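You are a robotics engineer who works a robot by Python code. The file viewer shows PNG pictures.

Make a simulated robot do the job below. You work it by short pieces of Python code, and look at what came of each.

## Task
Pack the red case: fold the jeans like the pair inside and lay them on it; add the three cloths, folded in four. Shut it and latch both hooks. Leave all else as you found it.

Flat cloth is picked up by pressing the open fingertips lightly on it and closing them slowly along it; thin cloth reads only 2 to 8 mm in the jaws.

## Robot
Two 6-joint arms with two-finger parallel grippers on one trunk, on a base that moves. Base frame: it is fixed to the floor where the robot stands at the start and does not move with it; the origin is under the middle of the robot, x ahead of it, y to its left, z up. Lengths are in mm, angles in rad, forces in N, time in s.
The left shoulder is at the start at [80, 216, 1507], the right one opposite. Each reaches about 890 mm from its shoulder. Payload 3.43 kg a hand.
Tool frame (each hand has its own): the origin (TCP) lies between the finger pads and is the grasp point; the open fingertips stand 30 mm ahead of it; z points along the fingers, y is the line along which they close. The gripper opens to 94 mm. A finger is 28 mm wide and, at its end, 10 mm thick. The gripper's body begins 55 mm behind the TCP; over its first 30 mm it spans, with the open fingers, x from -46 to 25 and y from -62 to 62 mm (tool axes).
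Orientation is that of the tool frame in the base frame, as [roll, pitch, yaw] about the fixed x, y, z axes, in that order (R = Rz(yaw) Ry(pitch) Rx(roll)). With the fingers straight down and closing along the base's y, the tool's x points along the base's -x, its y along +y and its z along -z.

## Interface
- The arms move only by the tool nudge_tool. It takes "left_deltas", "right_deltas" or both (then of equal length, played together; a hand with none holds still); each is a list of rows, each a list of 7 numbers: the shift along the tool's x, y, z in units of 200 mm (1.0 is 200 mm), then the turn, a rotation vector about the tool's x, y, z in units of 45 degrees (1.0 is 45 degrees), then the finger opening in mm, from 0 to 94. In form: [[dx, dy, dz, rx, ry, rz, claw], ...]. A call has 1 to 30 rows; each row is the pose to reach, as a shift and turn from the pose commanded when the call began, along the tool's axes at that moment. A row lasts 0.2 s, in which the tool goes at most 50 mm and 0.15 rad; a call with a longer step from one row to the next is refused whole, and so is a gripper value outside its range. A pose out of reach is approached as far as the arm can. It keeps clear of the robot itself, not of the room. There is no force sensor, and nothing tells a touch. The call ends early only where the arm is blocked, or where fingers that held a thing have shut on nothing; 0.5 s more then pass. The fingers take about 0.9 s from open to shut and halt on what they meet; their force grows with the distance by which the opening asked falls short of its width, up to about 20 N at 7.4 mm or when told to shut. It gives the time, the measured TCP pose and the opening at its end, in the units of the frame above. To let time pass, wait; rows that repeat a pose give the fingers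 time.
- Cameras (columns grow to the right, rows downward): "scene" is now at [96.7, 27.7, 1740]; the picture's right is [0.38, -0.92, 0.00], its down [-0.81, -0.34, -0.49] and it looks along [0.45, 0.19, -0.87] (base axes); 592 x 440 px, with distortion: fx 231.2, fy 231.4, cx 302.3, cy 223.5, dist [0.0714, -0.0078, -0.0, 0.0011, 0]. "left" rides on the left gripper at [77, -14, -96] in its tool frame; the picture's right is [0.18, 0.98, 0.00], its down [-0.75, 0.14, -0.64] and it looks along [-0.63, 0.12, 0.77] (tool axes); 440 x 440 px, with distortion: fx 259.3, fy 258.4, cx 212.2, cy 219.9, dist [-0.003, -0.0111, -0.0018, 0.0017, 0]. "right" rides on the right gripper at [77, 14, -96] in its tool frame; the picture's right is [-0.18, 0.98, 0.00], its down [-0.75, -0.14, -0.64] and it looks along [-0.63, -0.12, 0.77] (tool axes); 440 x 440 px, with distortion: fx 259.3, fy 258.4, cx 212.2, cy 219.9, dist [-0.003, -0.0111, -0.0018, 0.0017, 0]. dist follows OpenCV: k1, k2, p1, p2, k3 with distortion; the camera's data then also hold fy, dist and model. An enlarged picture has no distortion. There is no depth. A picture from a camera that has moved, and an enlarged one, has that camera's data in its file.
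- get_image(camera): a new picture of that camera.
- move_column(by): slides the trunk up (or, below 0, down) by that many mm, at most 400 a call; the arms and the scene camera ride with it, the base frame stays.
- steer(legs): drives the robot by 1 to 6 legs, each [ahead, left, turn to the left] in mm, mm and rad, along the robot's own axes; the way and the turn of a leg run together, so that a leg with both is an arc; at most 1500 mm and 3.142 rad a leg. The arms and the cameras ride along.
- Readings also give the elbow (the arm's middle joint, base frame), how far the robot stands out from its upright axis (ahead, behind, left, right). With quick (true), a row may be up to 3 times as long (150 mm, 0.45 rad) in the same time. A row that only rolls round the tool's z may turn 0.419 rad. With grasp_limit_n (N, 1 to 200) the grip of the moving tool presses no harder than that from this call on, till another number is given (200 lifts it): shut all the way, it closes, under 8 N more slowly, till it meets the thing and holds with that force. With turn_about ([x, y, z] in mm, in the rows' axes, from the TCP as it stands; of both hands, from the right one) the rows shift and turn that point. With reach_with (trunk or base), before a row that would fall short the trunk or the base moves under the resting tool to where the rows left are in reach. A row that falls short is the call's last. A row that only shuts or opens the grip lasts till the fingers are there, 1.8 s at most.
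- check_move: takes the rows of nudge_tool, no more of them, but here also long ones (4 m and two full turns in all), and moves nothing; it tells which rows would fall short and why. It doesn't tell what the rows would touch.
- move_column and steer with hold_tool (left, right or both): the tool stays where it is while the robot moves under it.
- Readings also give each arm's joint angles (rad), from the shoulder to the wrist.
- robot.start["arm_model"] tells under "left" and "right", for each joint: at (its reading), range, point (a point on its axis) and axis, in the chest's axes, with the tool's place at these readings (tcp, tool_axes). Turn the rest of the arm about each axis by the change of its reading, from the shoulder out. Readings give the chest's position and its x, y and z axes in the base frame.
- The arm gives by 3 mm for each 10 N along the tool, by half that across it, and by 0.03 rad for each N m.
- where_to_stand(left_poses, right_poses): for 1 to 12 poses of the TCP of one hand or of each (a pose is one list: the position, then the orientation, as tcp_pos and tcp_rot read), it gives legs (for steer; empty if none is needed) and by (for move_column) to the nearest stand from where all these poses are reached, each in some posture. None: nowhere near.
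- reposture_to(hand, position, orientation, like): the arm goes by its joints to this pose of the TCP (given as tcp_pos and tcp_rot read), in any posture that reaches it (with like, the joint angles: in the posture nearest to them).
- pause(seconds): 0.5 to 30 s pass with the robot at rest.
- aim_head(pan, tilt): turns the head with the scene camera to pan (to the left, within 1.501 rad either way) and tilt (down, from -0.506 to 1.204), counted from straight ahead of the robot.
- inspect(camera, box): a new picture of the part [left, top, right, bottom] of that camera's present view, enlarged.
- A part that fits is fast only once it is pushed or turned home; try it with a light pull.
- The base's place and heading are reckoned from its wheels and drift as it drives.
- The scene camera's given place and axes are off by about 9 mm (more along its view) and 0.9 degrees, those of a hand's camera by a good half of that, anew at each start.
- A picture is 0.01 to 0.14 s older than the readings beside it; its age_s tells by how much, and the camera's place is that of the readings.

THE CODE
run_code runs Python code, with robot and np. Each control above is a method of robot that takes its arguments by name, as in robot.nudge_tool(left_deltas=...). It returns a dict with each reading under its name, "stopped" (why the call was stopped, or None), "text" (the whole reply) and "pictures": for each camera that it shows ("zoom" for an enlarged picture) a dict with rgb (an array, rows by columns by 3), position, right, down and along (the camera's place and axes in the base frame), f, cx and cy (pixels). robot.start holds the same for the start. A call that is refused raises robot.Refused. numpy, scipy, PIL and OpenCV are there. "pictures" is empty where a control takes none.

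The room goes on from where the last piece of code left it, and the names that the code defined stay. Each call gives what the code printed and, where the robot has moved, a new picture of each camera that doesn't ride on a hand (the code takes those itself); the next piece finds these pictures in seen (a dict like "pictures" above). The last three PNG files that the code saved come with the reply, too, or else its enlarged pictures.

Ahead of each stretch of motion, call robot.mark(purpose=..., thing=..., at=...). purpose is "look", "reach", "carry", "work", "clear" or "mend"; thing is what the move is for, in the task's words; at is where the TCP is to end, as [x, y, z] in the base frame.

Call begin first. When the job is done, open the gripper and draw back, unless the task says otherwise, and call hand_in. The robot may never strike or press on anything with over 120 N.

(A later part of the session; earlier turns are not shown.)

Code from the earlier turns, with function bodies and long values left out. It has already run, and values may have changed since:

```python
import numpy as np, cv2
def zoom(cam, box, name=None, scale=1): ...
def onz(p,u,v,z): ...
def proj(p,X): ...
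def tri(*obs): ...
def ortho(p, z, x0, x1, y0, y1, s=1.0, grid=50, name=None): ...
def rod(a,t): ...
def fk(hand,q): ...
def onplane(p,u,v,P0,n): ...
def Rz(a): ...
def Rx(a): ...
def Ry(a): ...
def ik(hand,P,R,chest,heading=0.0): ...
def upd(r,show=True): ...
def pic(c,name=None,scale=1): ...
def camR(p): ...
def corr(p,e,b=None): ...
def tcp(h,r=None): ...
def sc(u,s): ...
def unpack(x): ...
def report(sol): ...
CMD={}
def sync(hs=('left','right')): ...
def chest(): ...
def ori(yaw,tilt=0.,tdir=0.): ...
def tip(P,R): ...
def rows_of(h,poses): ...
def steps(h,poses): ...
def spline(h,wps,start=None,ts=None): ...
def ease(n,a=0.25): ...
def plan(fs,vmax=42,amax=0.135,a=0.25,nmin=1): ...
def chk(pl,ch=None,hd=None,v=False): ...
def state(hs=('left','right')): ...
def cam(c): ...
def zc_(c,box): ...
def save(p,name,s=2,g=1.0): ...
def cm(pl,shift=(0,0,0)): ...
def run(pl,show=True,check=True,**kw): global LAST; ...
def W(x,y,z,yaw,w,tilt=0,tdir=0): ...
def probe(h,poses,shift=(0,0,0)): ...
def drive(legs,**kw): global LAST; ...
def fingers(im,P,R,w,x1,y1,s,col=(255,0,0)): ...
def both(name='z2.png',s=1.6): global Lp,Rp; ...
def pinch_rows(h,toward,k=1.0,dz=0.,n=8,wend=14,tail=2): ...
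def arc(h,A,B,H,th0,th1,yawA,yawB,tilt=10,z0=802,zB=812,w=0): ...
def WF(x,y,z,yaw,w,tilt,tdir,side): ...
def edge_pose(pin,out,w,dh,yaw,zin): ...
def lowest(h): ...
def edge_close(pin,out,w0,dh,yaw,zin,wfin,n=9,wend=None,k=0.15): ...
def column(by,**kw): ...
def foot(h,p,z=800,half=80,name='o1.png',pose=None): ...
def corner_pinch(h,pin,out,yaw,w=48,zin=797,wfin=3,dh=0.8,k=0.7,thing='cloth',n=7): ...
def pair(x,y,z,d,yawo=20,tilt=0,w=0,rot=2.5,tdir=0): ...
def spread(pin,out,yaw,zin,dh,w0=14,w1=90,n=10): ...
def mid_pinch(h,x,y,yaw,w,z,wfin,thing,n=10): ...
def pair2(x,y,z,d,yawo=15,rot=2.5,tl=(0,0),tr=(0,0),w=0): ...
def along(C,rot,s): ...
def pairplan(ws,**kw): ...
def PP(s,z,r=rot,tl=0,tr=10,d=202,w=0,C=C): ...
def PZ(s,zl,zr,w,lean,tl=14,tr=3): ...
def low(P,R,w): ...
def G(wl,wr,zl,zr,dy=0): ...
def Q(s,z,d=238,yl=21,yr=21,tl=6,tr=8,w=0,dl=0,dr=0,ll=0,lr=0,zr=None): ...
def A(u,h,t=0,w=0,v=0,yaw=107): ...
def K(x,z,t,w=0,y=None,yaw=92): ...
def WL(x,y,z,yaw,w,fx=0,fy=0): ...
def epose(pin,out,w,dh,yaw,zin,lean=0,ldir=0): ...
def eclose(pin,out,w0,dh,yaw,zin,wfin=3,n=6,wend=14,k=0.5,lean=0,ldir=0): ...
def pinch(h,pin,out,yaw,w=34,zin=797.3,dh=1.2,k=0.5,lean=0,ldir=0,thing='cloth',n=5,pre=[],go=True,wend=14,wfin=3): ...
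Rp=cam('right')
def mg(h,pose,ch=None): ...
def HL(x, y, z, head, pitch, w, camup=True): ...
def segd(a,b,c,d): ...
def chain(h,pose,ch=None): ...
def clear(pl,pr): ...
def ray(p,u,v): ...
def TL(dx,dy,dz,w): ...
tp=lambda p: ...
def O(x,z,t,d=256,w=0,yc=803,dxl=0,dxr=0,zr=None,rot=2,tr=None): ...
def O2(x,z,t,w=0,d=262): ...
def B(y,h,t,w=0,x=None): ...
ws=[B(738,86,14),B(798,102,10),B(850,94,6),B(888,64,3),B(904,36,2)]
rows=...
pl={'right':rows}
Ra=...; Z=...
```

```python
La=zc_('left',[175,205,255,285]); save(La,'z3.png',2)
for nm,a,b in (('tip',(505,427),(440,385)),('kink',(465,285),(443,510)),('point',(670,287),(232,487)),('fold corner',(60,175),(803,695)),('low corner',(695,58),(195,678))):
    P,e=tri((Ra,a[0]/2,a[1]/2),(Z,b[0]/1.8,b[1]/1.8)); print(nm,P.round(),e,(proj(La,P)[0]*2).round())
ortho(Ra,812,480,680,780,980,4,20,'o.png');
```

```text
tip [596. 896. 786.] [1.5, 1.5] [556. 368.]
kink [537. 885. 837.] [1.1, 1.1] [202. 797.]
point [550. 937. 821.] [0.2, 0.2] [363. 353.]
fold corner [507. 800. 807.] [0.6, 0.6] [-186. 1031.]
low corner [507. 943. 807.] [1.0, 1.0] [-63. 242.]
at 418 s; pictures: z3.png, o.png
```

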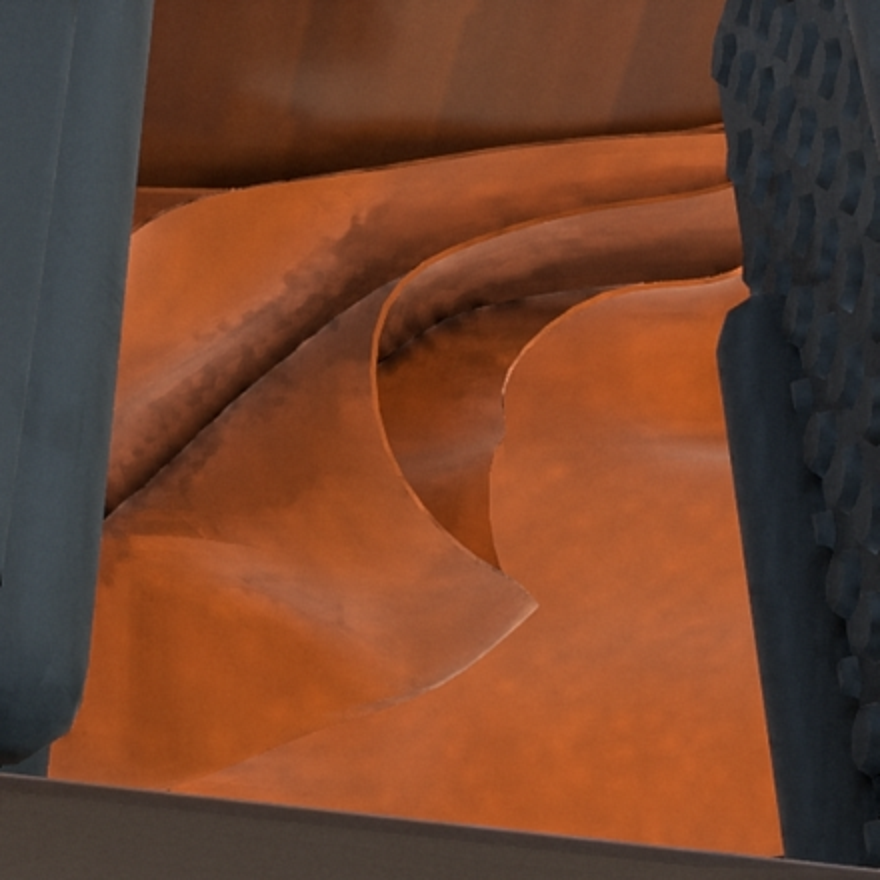

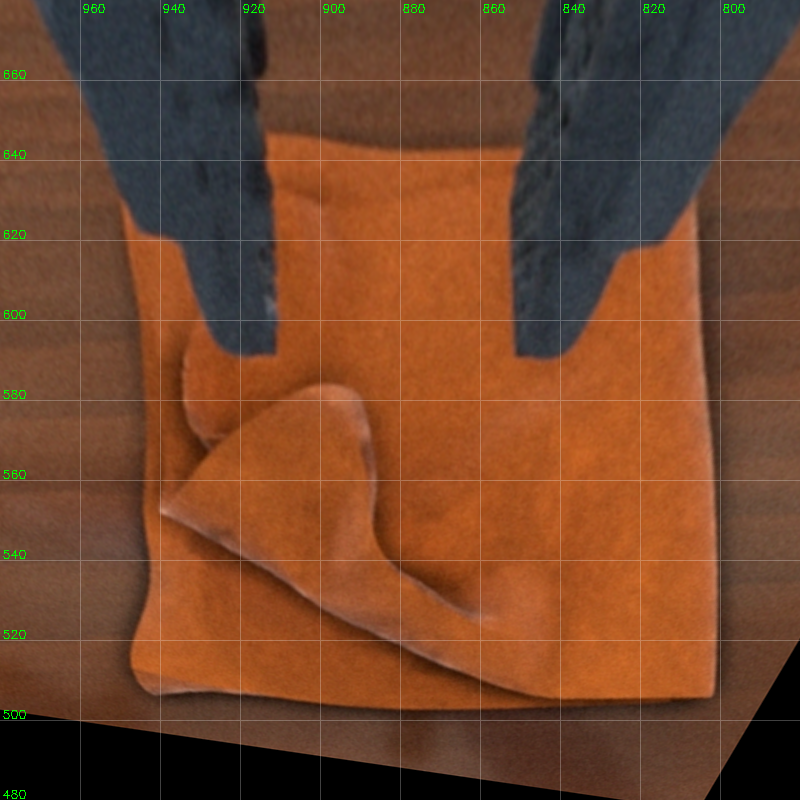

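```python
for nm,a,b in (('tip',(515,429),(537,603)),('tip2',(490,415),(430,688)),('point',(670,287),(373,350)),('kink',(465,285),(150,790)),('inner',(643,390),(505,385))):
    P,e=tri((Ra,a[0]/2,a[1]/2),(La,b[0]/2,b[1]/2)); print(nm,P.round(),e)
```

```text
tip [579. 896. 824.] [0.6, 0.6]
tip2 [568. 888. 829.] [2.1, 2.1]
point [550. 937. 821.] [0.4, 0.4]
kink [534. 886. 836.] [2.8, 2.8]
inner [571. 930. 822.] [3.4, 3.4]
at 418 s; pictures: none, as the robot has not moved
```

```python
robot.mark(purpose='mend',thing='orange cloth',at=[498,950,850])
ws=[W(596,874,850,15,14,4,20),W(602,874,826,28,4,3,0),W(598,878,815,32,4,2,0),W(562,903,815,32,4,0,0),W(532,925,818,32,4,3,150),W(505,945,819,32,4,6,150),W(494,953,826,32,4,6,150),W(496,948,852,25,16,4,100)]
pl=plan({'right':spline('right',ws)},vmax=16); chk(pl); print([clear(CMD['left'],b)[0] for b in pl['right']])
```

```text
right n 30 min margin 0.31 at 0 max dq 0.05 min elbow z 1073 q end [-0.76, 0.46, 0.0, 1.27, 0.06, -1.69, 0.37]
Traceback (most recent call last):
  File "code185", line 4, in <module>
    pl=plan({'right':spline('right',ws)},vmax=16); chk(pl); print([clear(CMD['left'],b)[0] for b in pl['right']])
                                                                   ~~~~~~~~~~~~~~~~~~~~^^^
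TypeError: 'NoneType' object is not subscriptable
at 418 s; pictures: none, as the robot has not moved
```

```python
c0,h0=chest()
pl=plan({'right':spline('right',ws),'left':spline('left',[W(480,1140,900,-88,36,18,10),W(480,1140,900,-88,36,18,10)],ts=[0.5,1])},vmax=19); chk(pl)
print([clear(a,b)[0] for a,b in zip(pl['left'],pl['right'])])
if cm(pl):
    run(pl)
    Ra=zc_('right',[20,20,420,320]); save(Ra,'z3.png',1.6); Z=zc_('scene',[250,195,320,255]); save(Z,'z.png',1.8)
```

```text
right n 25 min margin 0.31 at 0 max dq 0.05 min elbow z 1073 q end [-0.76, 0.46, 0.0, 1.27, 0.06, -1.69, 0.37]
left n 25 min margin 0.28 at 3 max dq 0.03 min elbow z 1017 q end [0.4, -0.07, 0.0, 2.1, 0.08, -1.72, -1.95]
[206, 212, 220, 230, 242, 254, 264, 273, 281, 287, 290, 290, 282, 268, 252, 240, 228, 216, 205, 193, 193, 193, 194, 196, 197]
check: every row is in reach
right tcp [495.2 945.5 881.6] err [-1.2 -0.4 -0.3] rot err 0.009 w 16.0 t 423.4
left tcp [ 470.8 1138.2  927.5] err [-0.1 -0.2 -1. ] rot err 0.004 w 34.6 t 423.4
at 423 s; pictures: scene, z3.png, z.png
```

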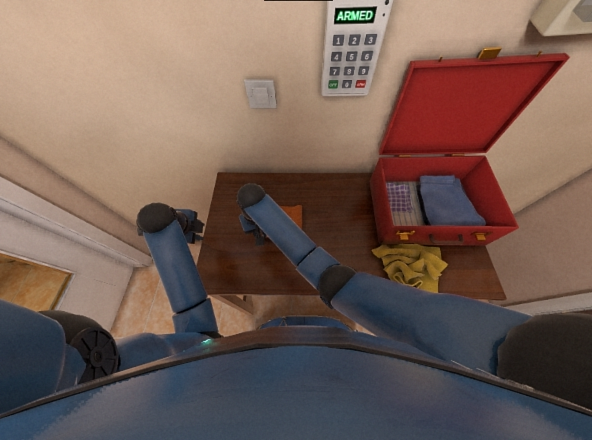

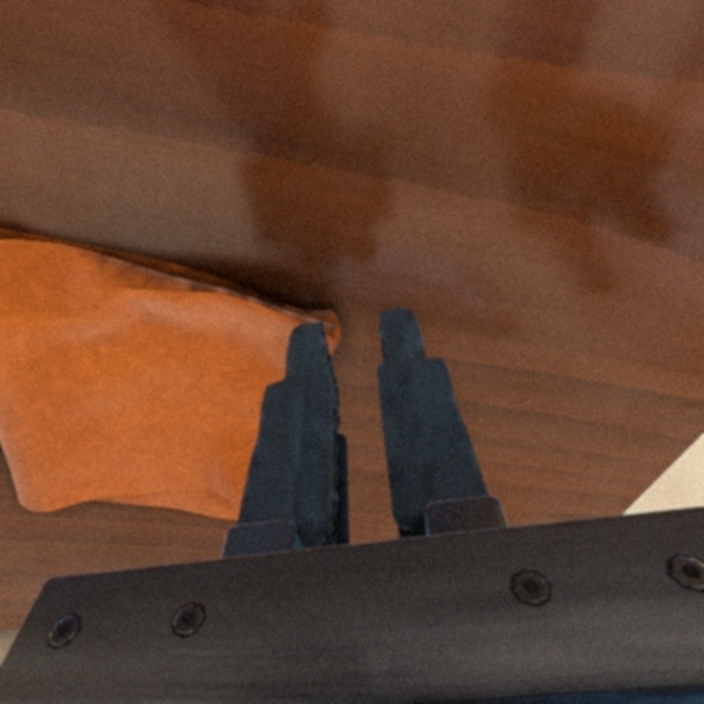

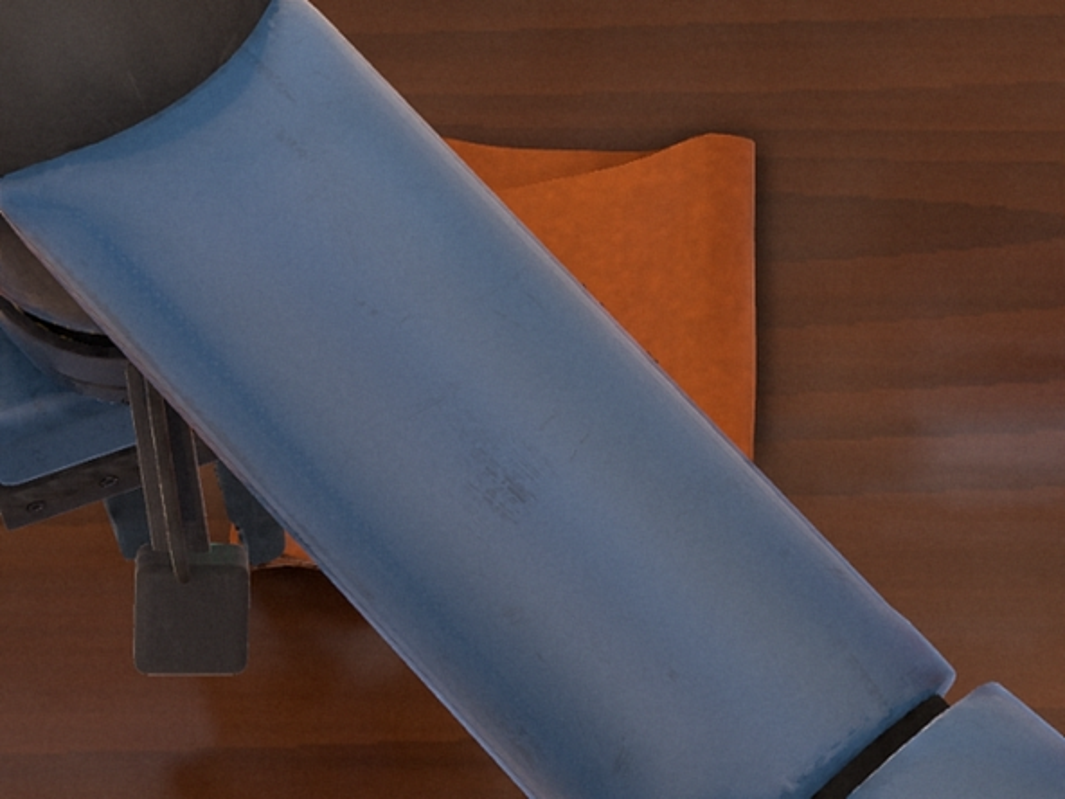

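```python
robot.mark(purpose='reach',thing='orange cloth',at=[580,808,832])
pl=plan({'right':spline('right',[W(535,880,862,12,30,4,90),epose((580,815),272,38,3,2,846)])},vmax=30); chk(pl); run(pl)
Ra=zc_('right',[100,0,440,340]); save(Ra,'z3.png',1.6); Z=zc_('scene',[250,195,320,255]); ortho(Z,808,480,690,780,980,4,20,'o.png')
foot('right',Ra,806,90,'o1.png',pose=epose((580,826),272,38,5,2,806)[:2]);
```

```text
right n 8 min margin 0.25 at 4 max dq 0.05 min elbow z 1060 q end [-0.42, 0.39, 0.0, 1.35, 0.06, -1.72, 0.44]
right tcp [580.2 794.2 874.2] err [-0.5  0.  -0.6] rot err 0.009 w 37.6 t 425.5
at 426 s; pictures: scene, z3.png, o.png, o1.png
```

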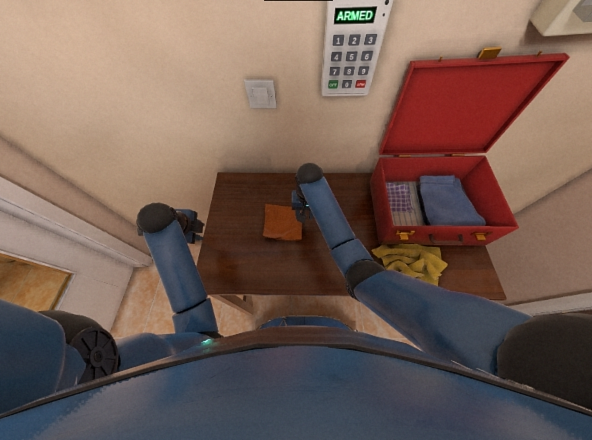

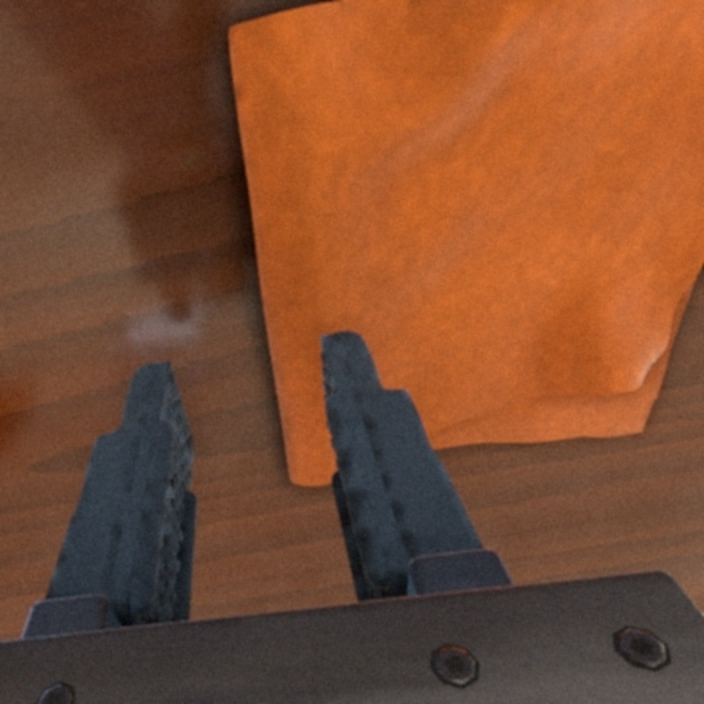

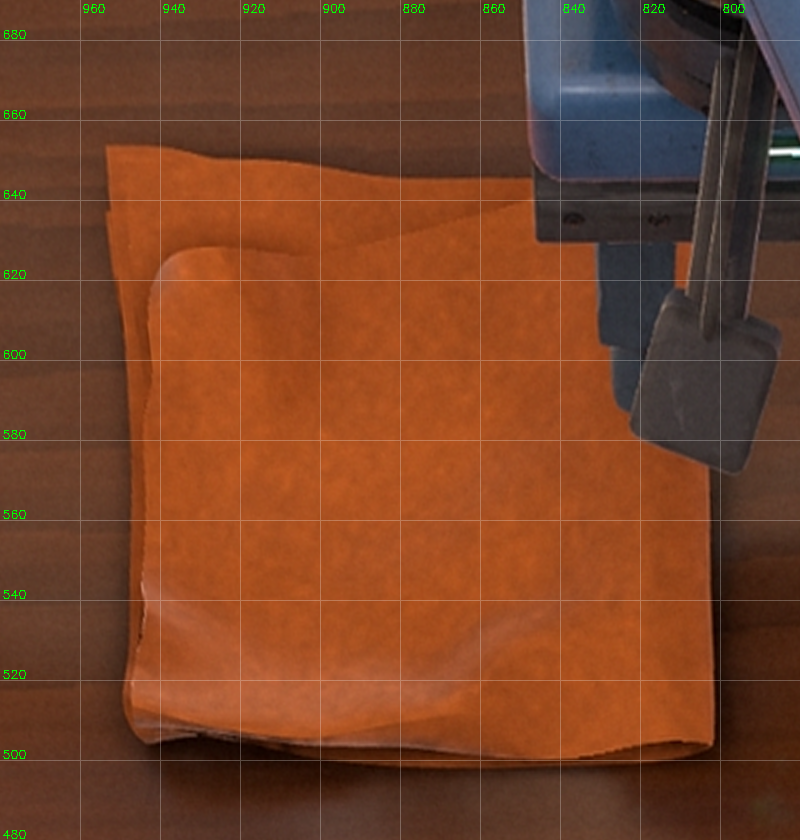

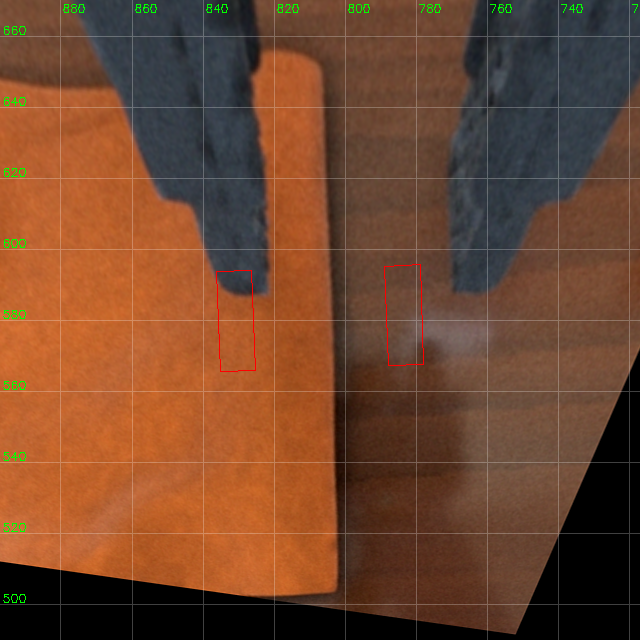

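```python
Lp=cam('left'); print(proj(Lp,[[625,942,810],[510,945,810]])); save(Lp,'z3.png',1.6)
save(zc_('right',[330,120,440,230]),'z.png',1.8)
save(zc_('scene',[262,202,282,218]),'z4.png',1.5)
```

```text
[[255.3 271.2]
 [179.9 279. ]]
at 426 s; pictures: z3.png, z.png, z4.png
```

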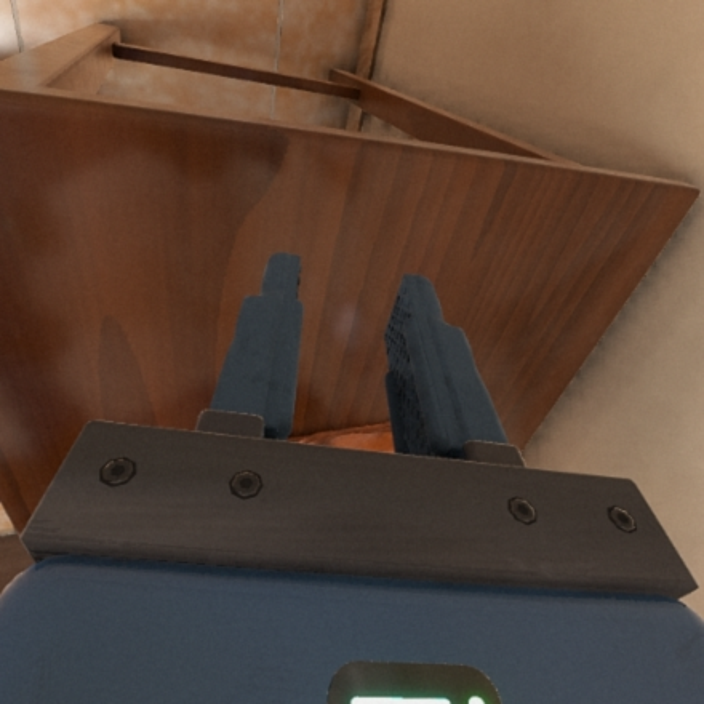

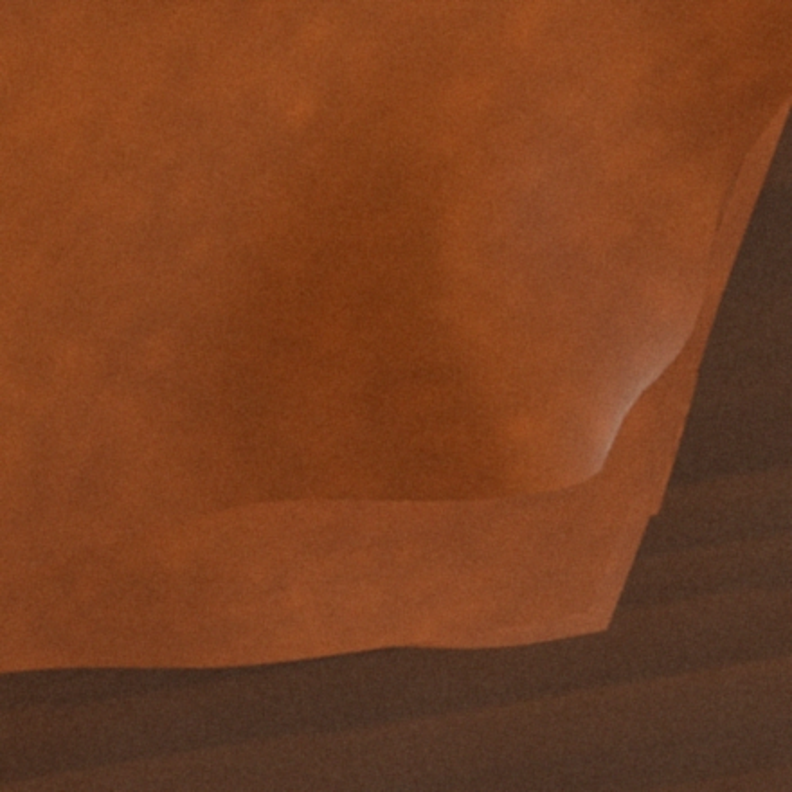

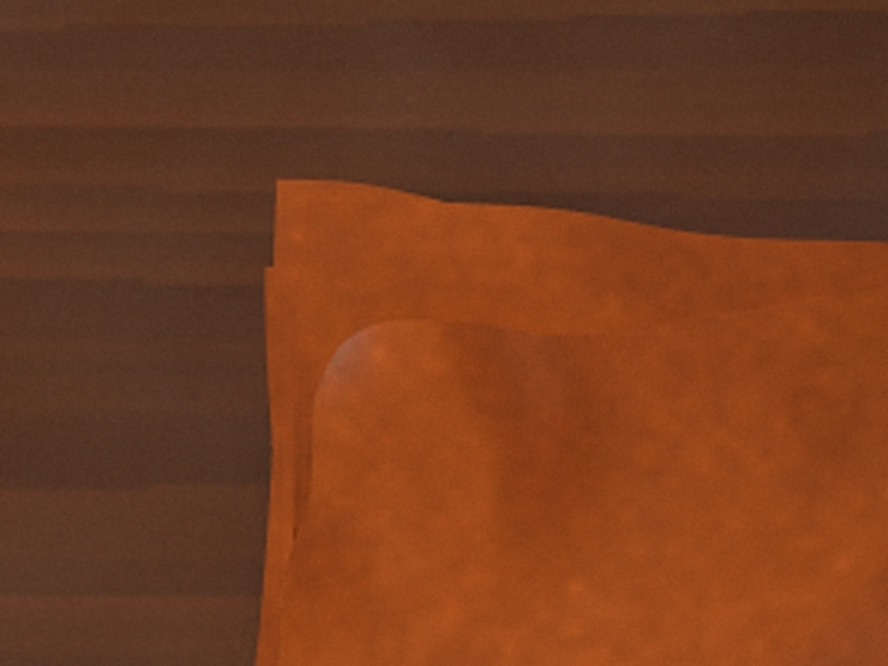

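```python
pin=np.array([578,827.])
pl=plan({'right':spline('right',[epose(pin,272,33,7.8,2,822),epose(pin,272,33,7.8,2,805.3)])},vmax=14); run(pl); print(lowest('right'))
save(zc_('right',[140,100,300,260]),'z3.png',1.4)
```

```text
right tcp [578.2 805.5 834.4] err [-0.6  0.2  2.6] rot err 0.003 w 34.6 t 426.7
[808.0, 800.0]
at 427 s; pictures: scene, z3.png
```

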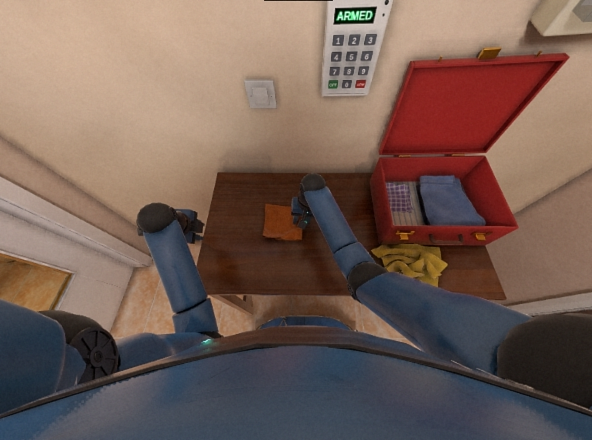

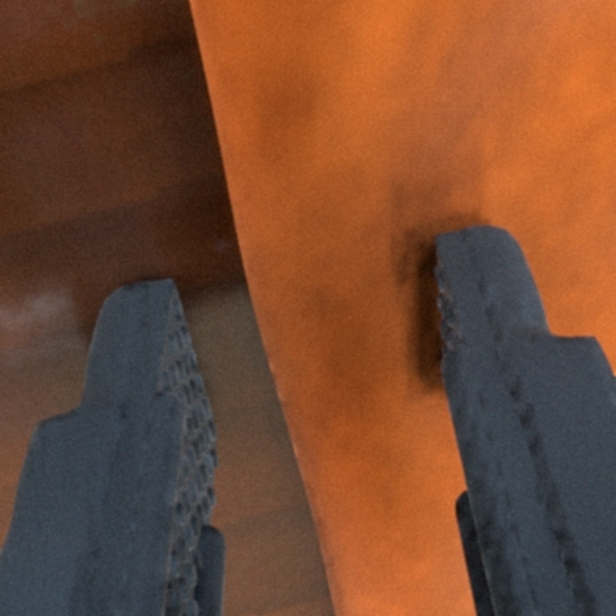

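```python
rows=eclose(pin,272,33,7.1,2,806,8,5,19,0.3)
for i in (-2,-1): rows[i]=(rows[i][0]+[0,0,1.0],rows[i][1],0.)
rows.append(rows[-1])
run({'right':rows}); print(lowest('right'))
a=zc_('right',[140,100,300,260]); p=tp(CMD['right']); print(p)
robot.mark(purpose='carry',thing='orange cloth',at=[680,437,850])
def B2(y,h,t,fx=0,yaw=2): return WL(578,y,802+h,yaw,0,fx,t)
pl=plan({'right':spline('right',[B2(p[1]+1,18,14),B2(p[1]+12,55,16),B2(p[1]+36,100,14,4),B2(p[1]+50,150,10,14)])},vmax=20); chk(pl); run(pl)
both(); save(np.hstack([a['rgb'],Rp['rgb']]),'z3.png',1.5); save(zc_('scene',[240,170,330,250]),'z.png',1.5)
```

```text
right tcp [577.9 812.7 833.9] err [-0.6  0.5  0.1] rot err 0.007 w 0.0 t 428.3
[804.8, 802.4]
[578.3 819.5 804.7]
right n 10 min margin 0.24 at 9 max dq 0.06 min elbow z 1054 q end [-0.57, 0.38, 0.0, 1.69, 0.0, -1.77, 0.58]
right tcp [570.1 864.  980.6] err [-0.7 -0.4 -0.1] rot err 0.006 w 0.0 t 430.6
at 431 s; pictures: scene, z2.png, z3.png, z.png
```

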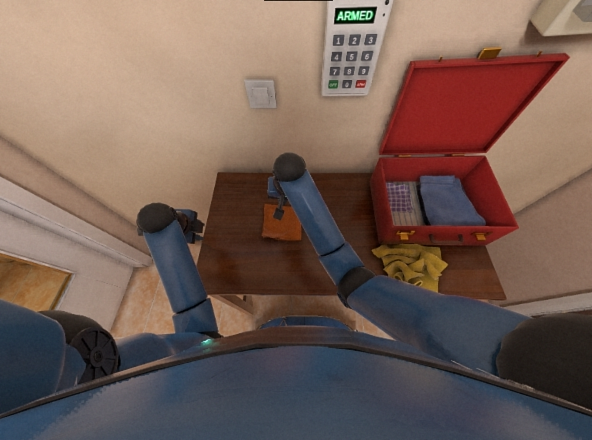

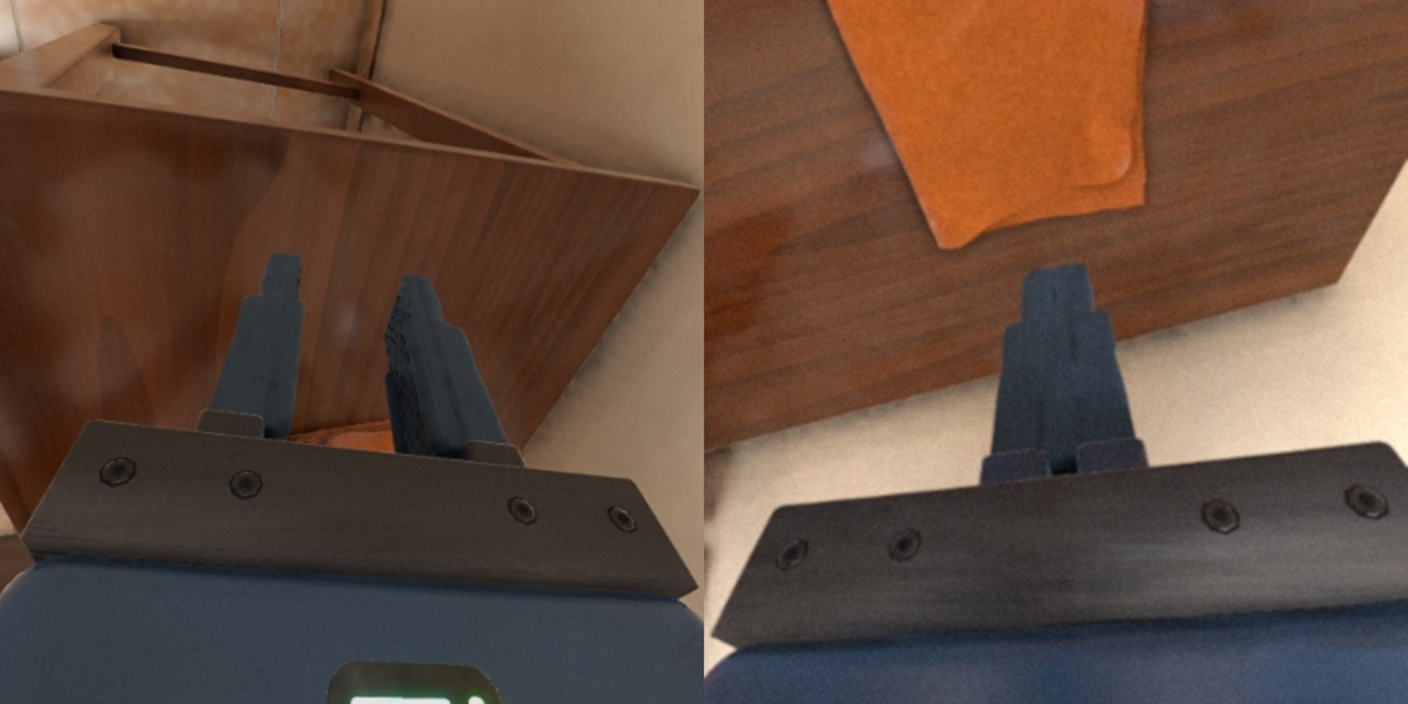

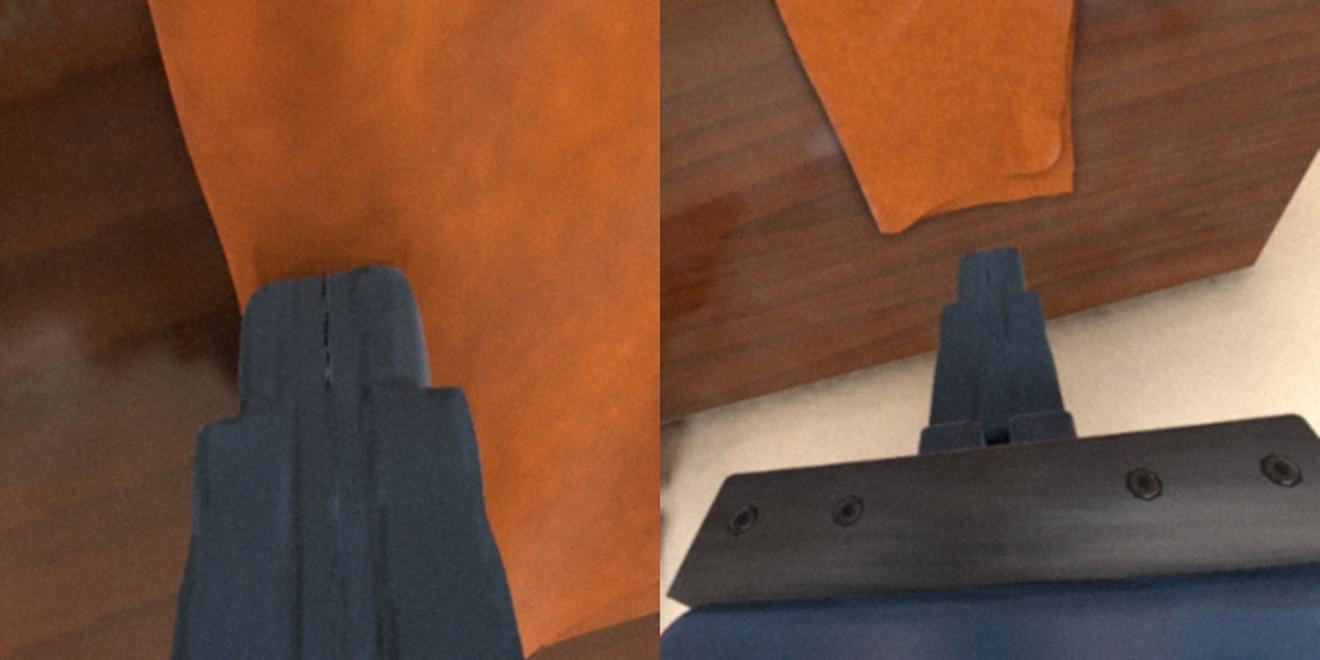

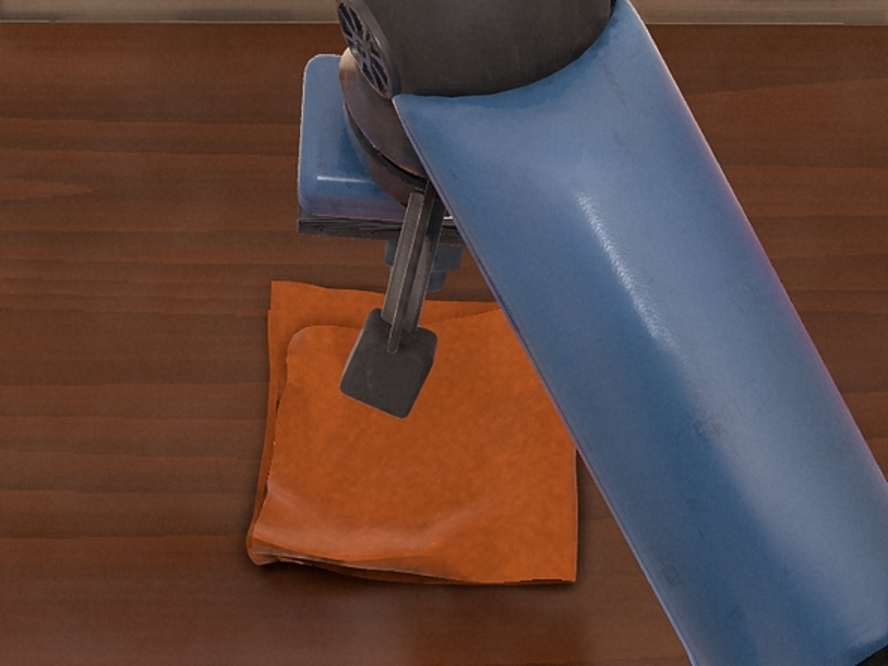

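```python
Z=zc_('scene',[250,195,320,255]); print(onz(Z,*(proj(Z,[560,803,805])[0]),805))
robot.mark(purpose='mend',thing='orange cloth',at=[578,810,832])
pin=np.array([578,830.])
pl=plan({'right':spline('right',[WL(578,835,880,2,30,5,8),epose(pin,272,36,4,2,826)])},vmax=30); run(pl)
foot('right',zc_('right',[100,40,400,340]),805,70,'o1.png',pose=epose(pin,272,36,4,2,803)[:2]);
```

```text
[559.9 803.1 805. ]
right tcp [578.4 809.1 854.4] err [-0.3 -0.4  0.1] rot err 0.007 w 36.5 t 432.3
at 432 s; pictures: scene, o1.png
```

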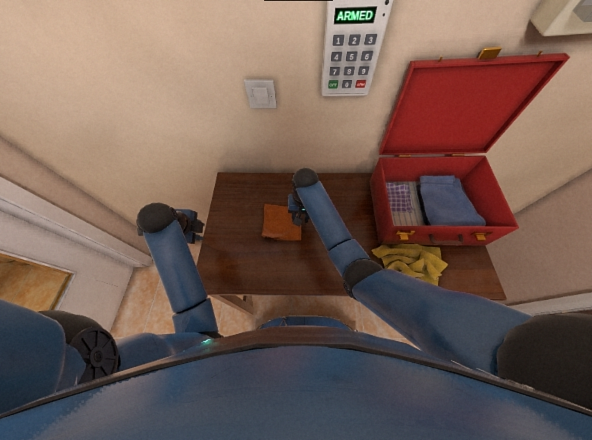

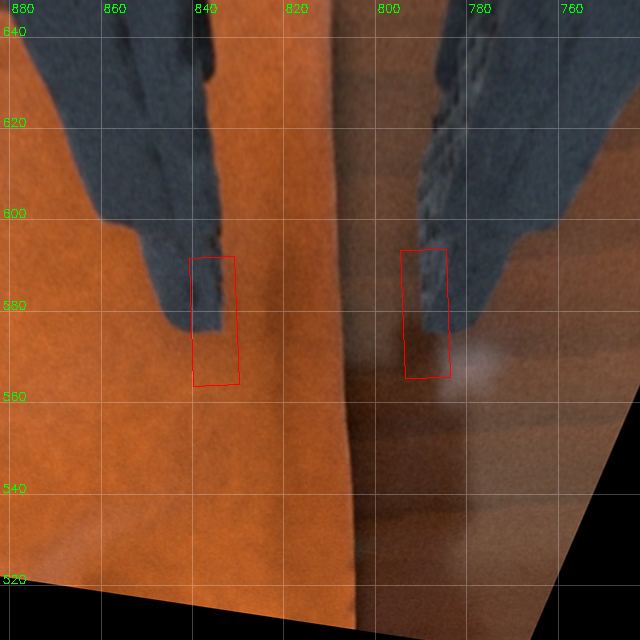

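```python
pin=np.array([578,835.])
pl=plan({'right':spline('right',[epose(pin,273,36,3.2,3,812),epose(pin,273,36,3.2,3,800.8)])},vmax=12); run(pl); L0=lowest('right'); print(L0)
zi=L0[0]-2.0; dh=float(np.clip(L0[0]-799.9,2.5,5)); print(zi,dh)
rows=eclose(pin,273,36,dh,3,zi,7,6,17,0.3)
for i in (-2,-1): rows[i]=(rows[i][0]+[0,0,0.8],rows[i][1],0.)
rows.append(rows[-1])
run({'right':rows}); print(lowest('right'))
save(zc_('right',[140,100,300,260]),'z3.png',1.4)
```

```text
right tcp [578.2 814.9 831.8] err [-0.8 -0.1  2.3] rot err 0.006 w 36.5 t 433.3
[803.1, 800.0]
801.1 3.2000000000000455
right tcp [577.8 824.3 831.7] err [-0.8  0.6  1. ] rot err 0.004 w 3.0 t 435.5
[802.1, 800.6]
at 436 s; pictures: scene, z3.png
```

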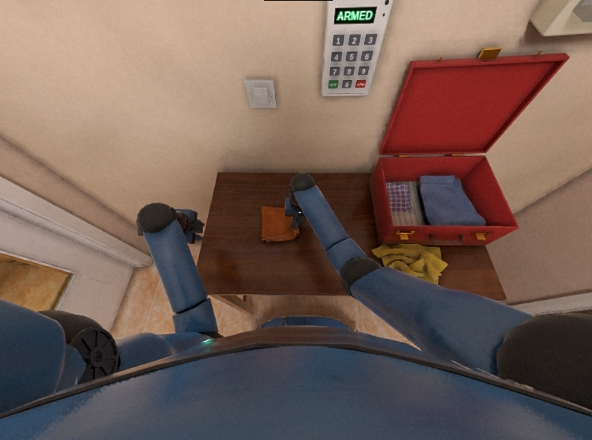

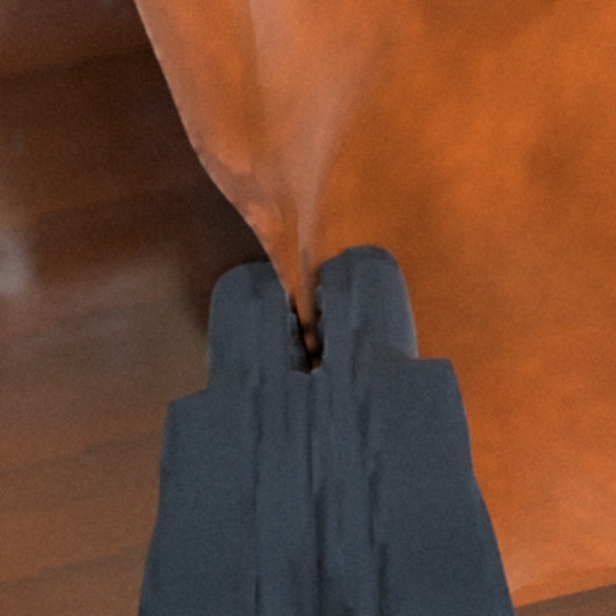

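```python
p=tp(CMD['right'])
robot.mark(purpose='carry',thing='orange cloth',at=[680,437,850])
pl=plan({'right':spline('right',[B2(p[1]+1,18,10),B2(p[1]+12,55,12),B2(p[1]+36,100,10,6),B2(p[1]+50,155,4,16,yaw=8)])},vmax=20); chk(pl); run(pl)
both(); save(zc_('scene',[240,170,330,250]),'z.png',1.5)
```

```text
right n 12 min margin 0.21 at 10 max dq 0.06 min elbow z 1060 q end [-0.64, 0.42, 0.0, 1.65, -0.12, -1.8, 0.49]
right tcp [568.9 875.3 985.7] err [-0.8  0.1 -0.1] rot err 0.004 w 2.3 t 438.2
at 439 s; pictures: scene, z2.png, z.png
```

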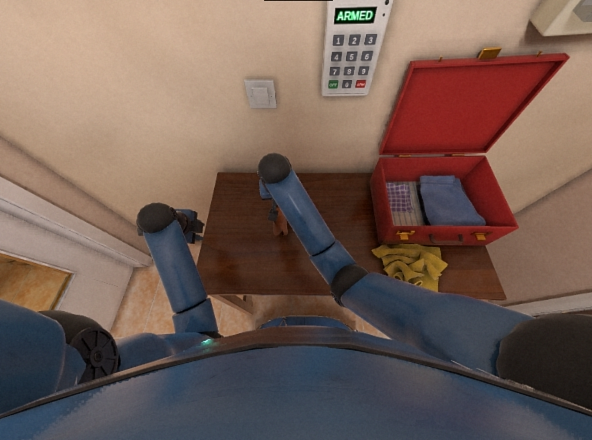

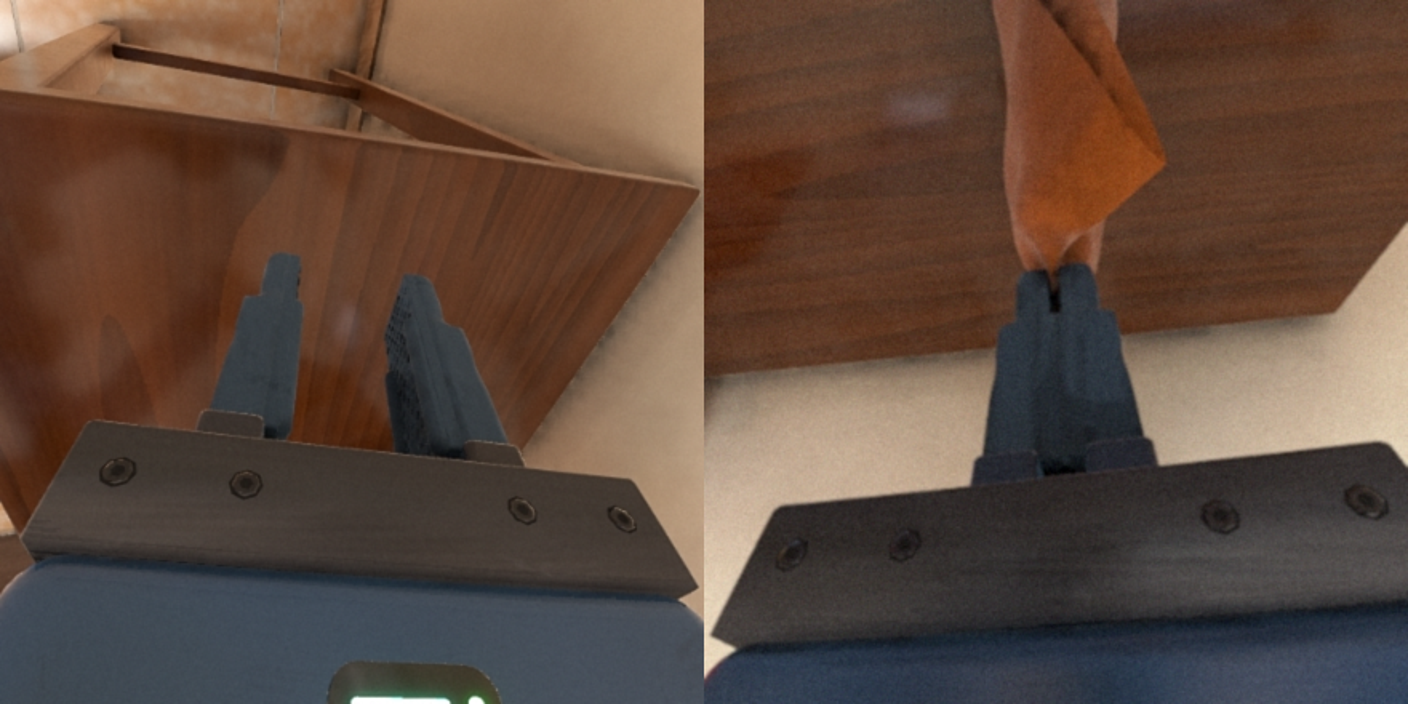

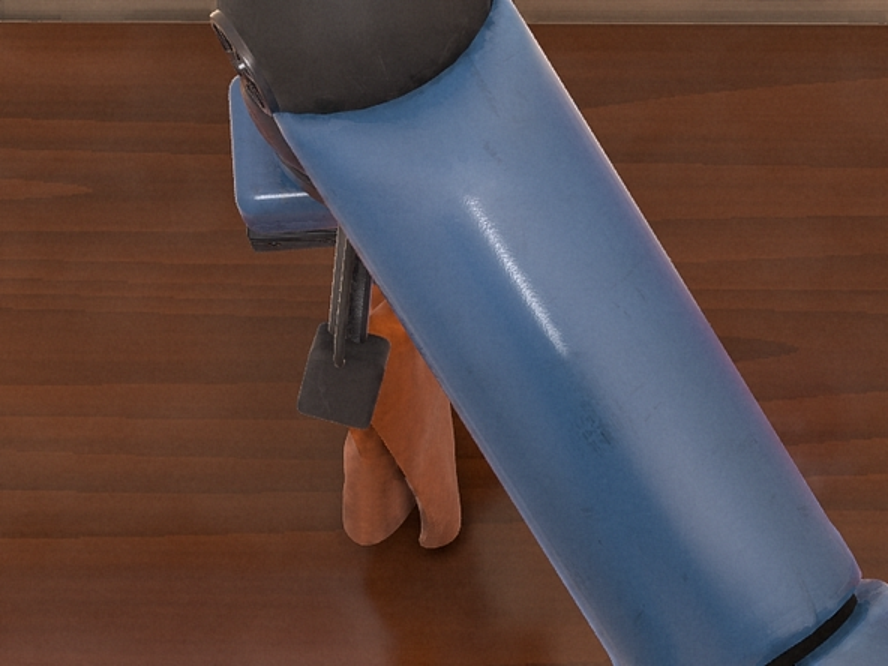

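```python
column(60); sync(['left','right'])
ws=[W(580,800,1050,30,0,22,8),W(578,680,1090,60,0,30,4),W(572,550,1100,85,0,33,2),K(572,1092,32)]
pl=plan({'right':spline('right',ws)},vmax=34,amax=0.12); chk(pl)
if cm(pl):
    run(pl); robot.pause(seconds=0.5)
    Rp=cam('right'); save(Rp,'z3.png',1.8); Z=zc_('scene',[350,130,470,260]); save(Z,'z.png',1.5)
```

```text
t 441.9 stopped: None
  left [471.1, 1138.5, 987.0] [2.827, -0.04, 1.613] w 34.6 q [0.408, -0.072, 0.0, 2.093, 0.087, -1.716, -1.953]
  right [568.7, 875.2, 1044.9] [3.112, 0.283, -3.005] w 2.3 q [-0.641, 0.415, 0.0, 1.649, -0.12, -1.803, 0.492]
  base [55.7, 781.0, 0.037] chest [53.0, 775.3, 1440.9]
right n 20 min margin 0.12 at 7 max dq 0.18 min elbow z 1083 q end [0.45, 0.14, 0.0, 2.23, 0.24, -1.86, -1.89]
check: every row is in reach
right tcp [ 557.9  432.2 1117.1] err [ 1.8 -0.3 -0.3] rot err 0.004 w 1.9 t 446.7
at 447 s; pictures: scene, z3.png, z.png
```

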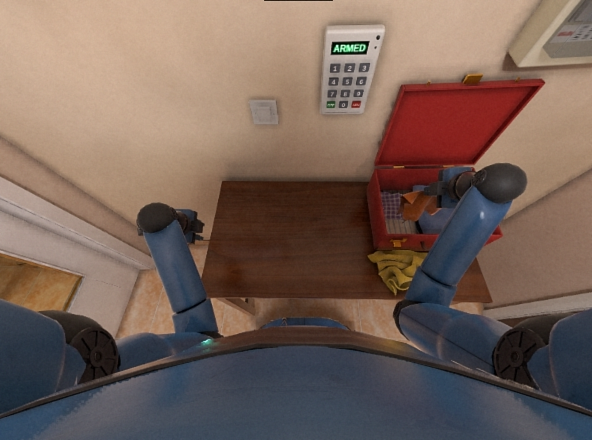

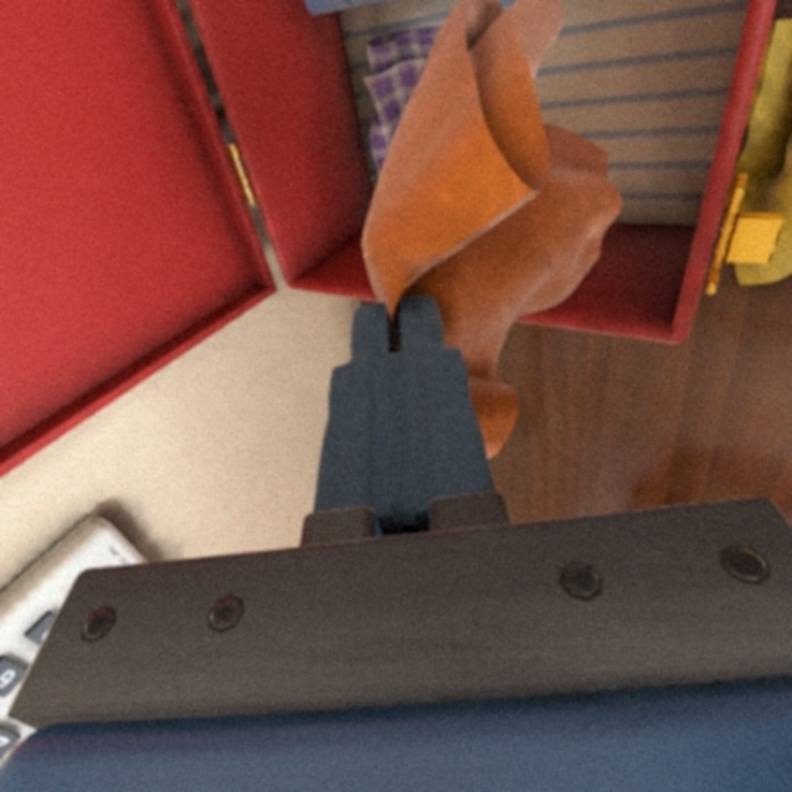

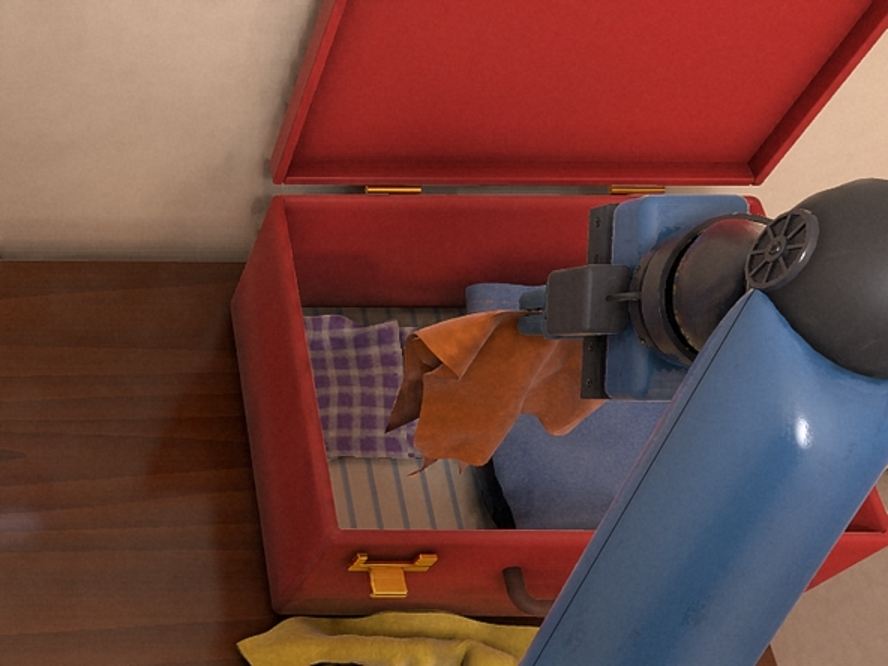

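```python
Z=zc_('scene',[392,184,442,228]); Ra=zc_('right',[190,0,370,270]); save(np.hstack([Z['rgb'][:440],Ra['rgb']]),'z.png',1.5)
```

```text
at 447 s; pictures: z.png
```

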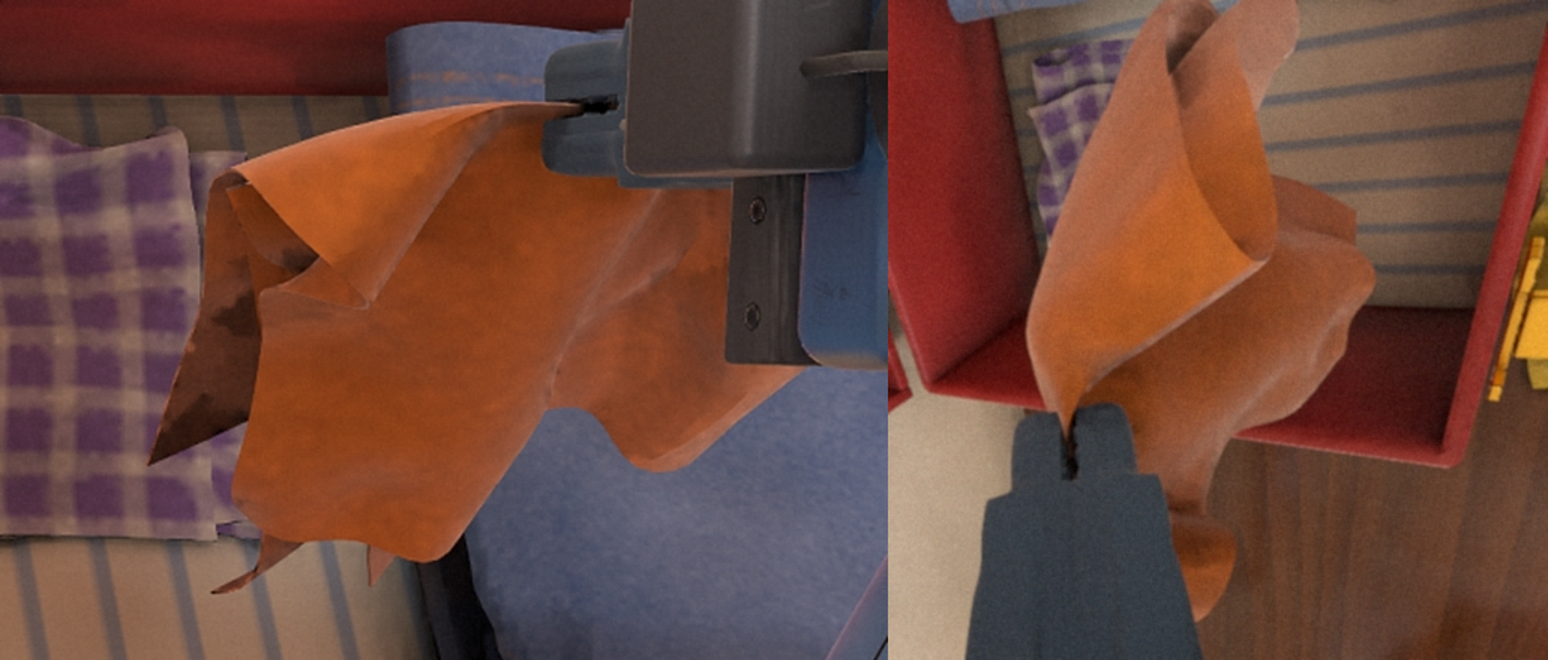

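```python
tipc=tp(tcp('right')); print(tipc)
Ss={'outer far corner':(149,465),'outer near round':(240,510),'outer near b':(432,560),'inner a':(212,594),'inner b':(371,586),'spine L':(372,303),'crease near':(655,470)}
Rs={'r1':(1355,212),'r2':(1357,243),'r3':(1376,272),'r4':(1345,350),'r5':(1236,545),'r6':(1290,10),'r7':(1270,258),'r8':(1290,178),'r9':(1300,408)}
for n1,a in Ss.items():
    out=[]
    for n2,b in Rs.items():
        P,e=tri((Z,a[0]/1.5,a[1]/1.5),(Ra,(b[0]-888)/1.5,b[1]/1.5))
        if e[0]<5: out.append((n2,(P-tipc).round().tolist(),e[0]))
    print(n1,out)
```

```text
[ 573.8  432.8 1091.7]
outer far corner [('r7', [17.0, 22.0, -177.0], 4.3), ('r9', [-19.0, 51.0, -112.0], 2.2)]
outer near round [('r4', [-29.0, 30.0, -117.0], 4.0), ('r7', [3.0, 12.0, -158.0], 3.8), ('r8', [14.0, -5.0, -192.0], 3.5)]
outer near b [('r1', [-29.0, -14.0, -125.0], 1.5), ('r2', [-34.0, -8.0, -116.0], 2.4), ('r3', [-41.0, -3.0, -105.0], 1.2), ('r6', [20.0, -59.0, -214.0], 2.0)]
inner a [('r1', [-13.0, 7.0, -187.0], 4.3), ('r2', [-19.0, 14.0, -173.0], 3.0), ('r3', [-28.0, 20.0, -159.0], 4.5), ('r4', [-34.0, 34.0, -132.0], 3.8), ('r6', [55.0, -50.0, -315.0], 4.6)]
inner b [('r1', [-26.0, -8.0, -144.0], 1.7), ('r2', [-31.0, -3.0, -133.0], 2.7), ('r3', [-39.0, 3.0, -122.0], 1.4), ('r6', [28.0, -58.0, -243.0], 2.3)]
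spine L [('r5', [-29.0, 40.0, -24.0], 0.3)]
crease near [('r1', [-40.0, -31.0, -64.0], 1.3), ('r2', [-43.0, -27.0, -58.0], 2.0), ('r3', [-48.0, -23.0, -51.0], 1.1), ('r6', [-7.0, -65.0, -121.0], 1.7)]
at 447 s; pictures: none, as the robot has not moved
```

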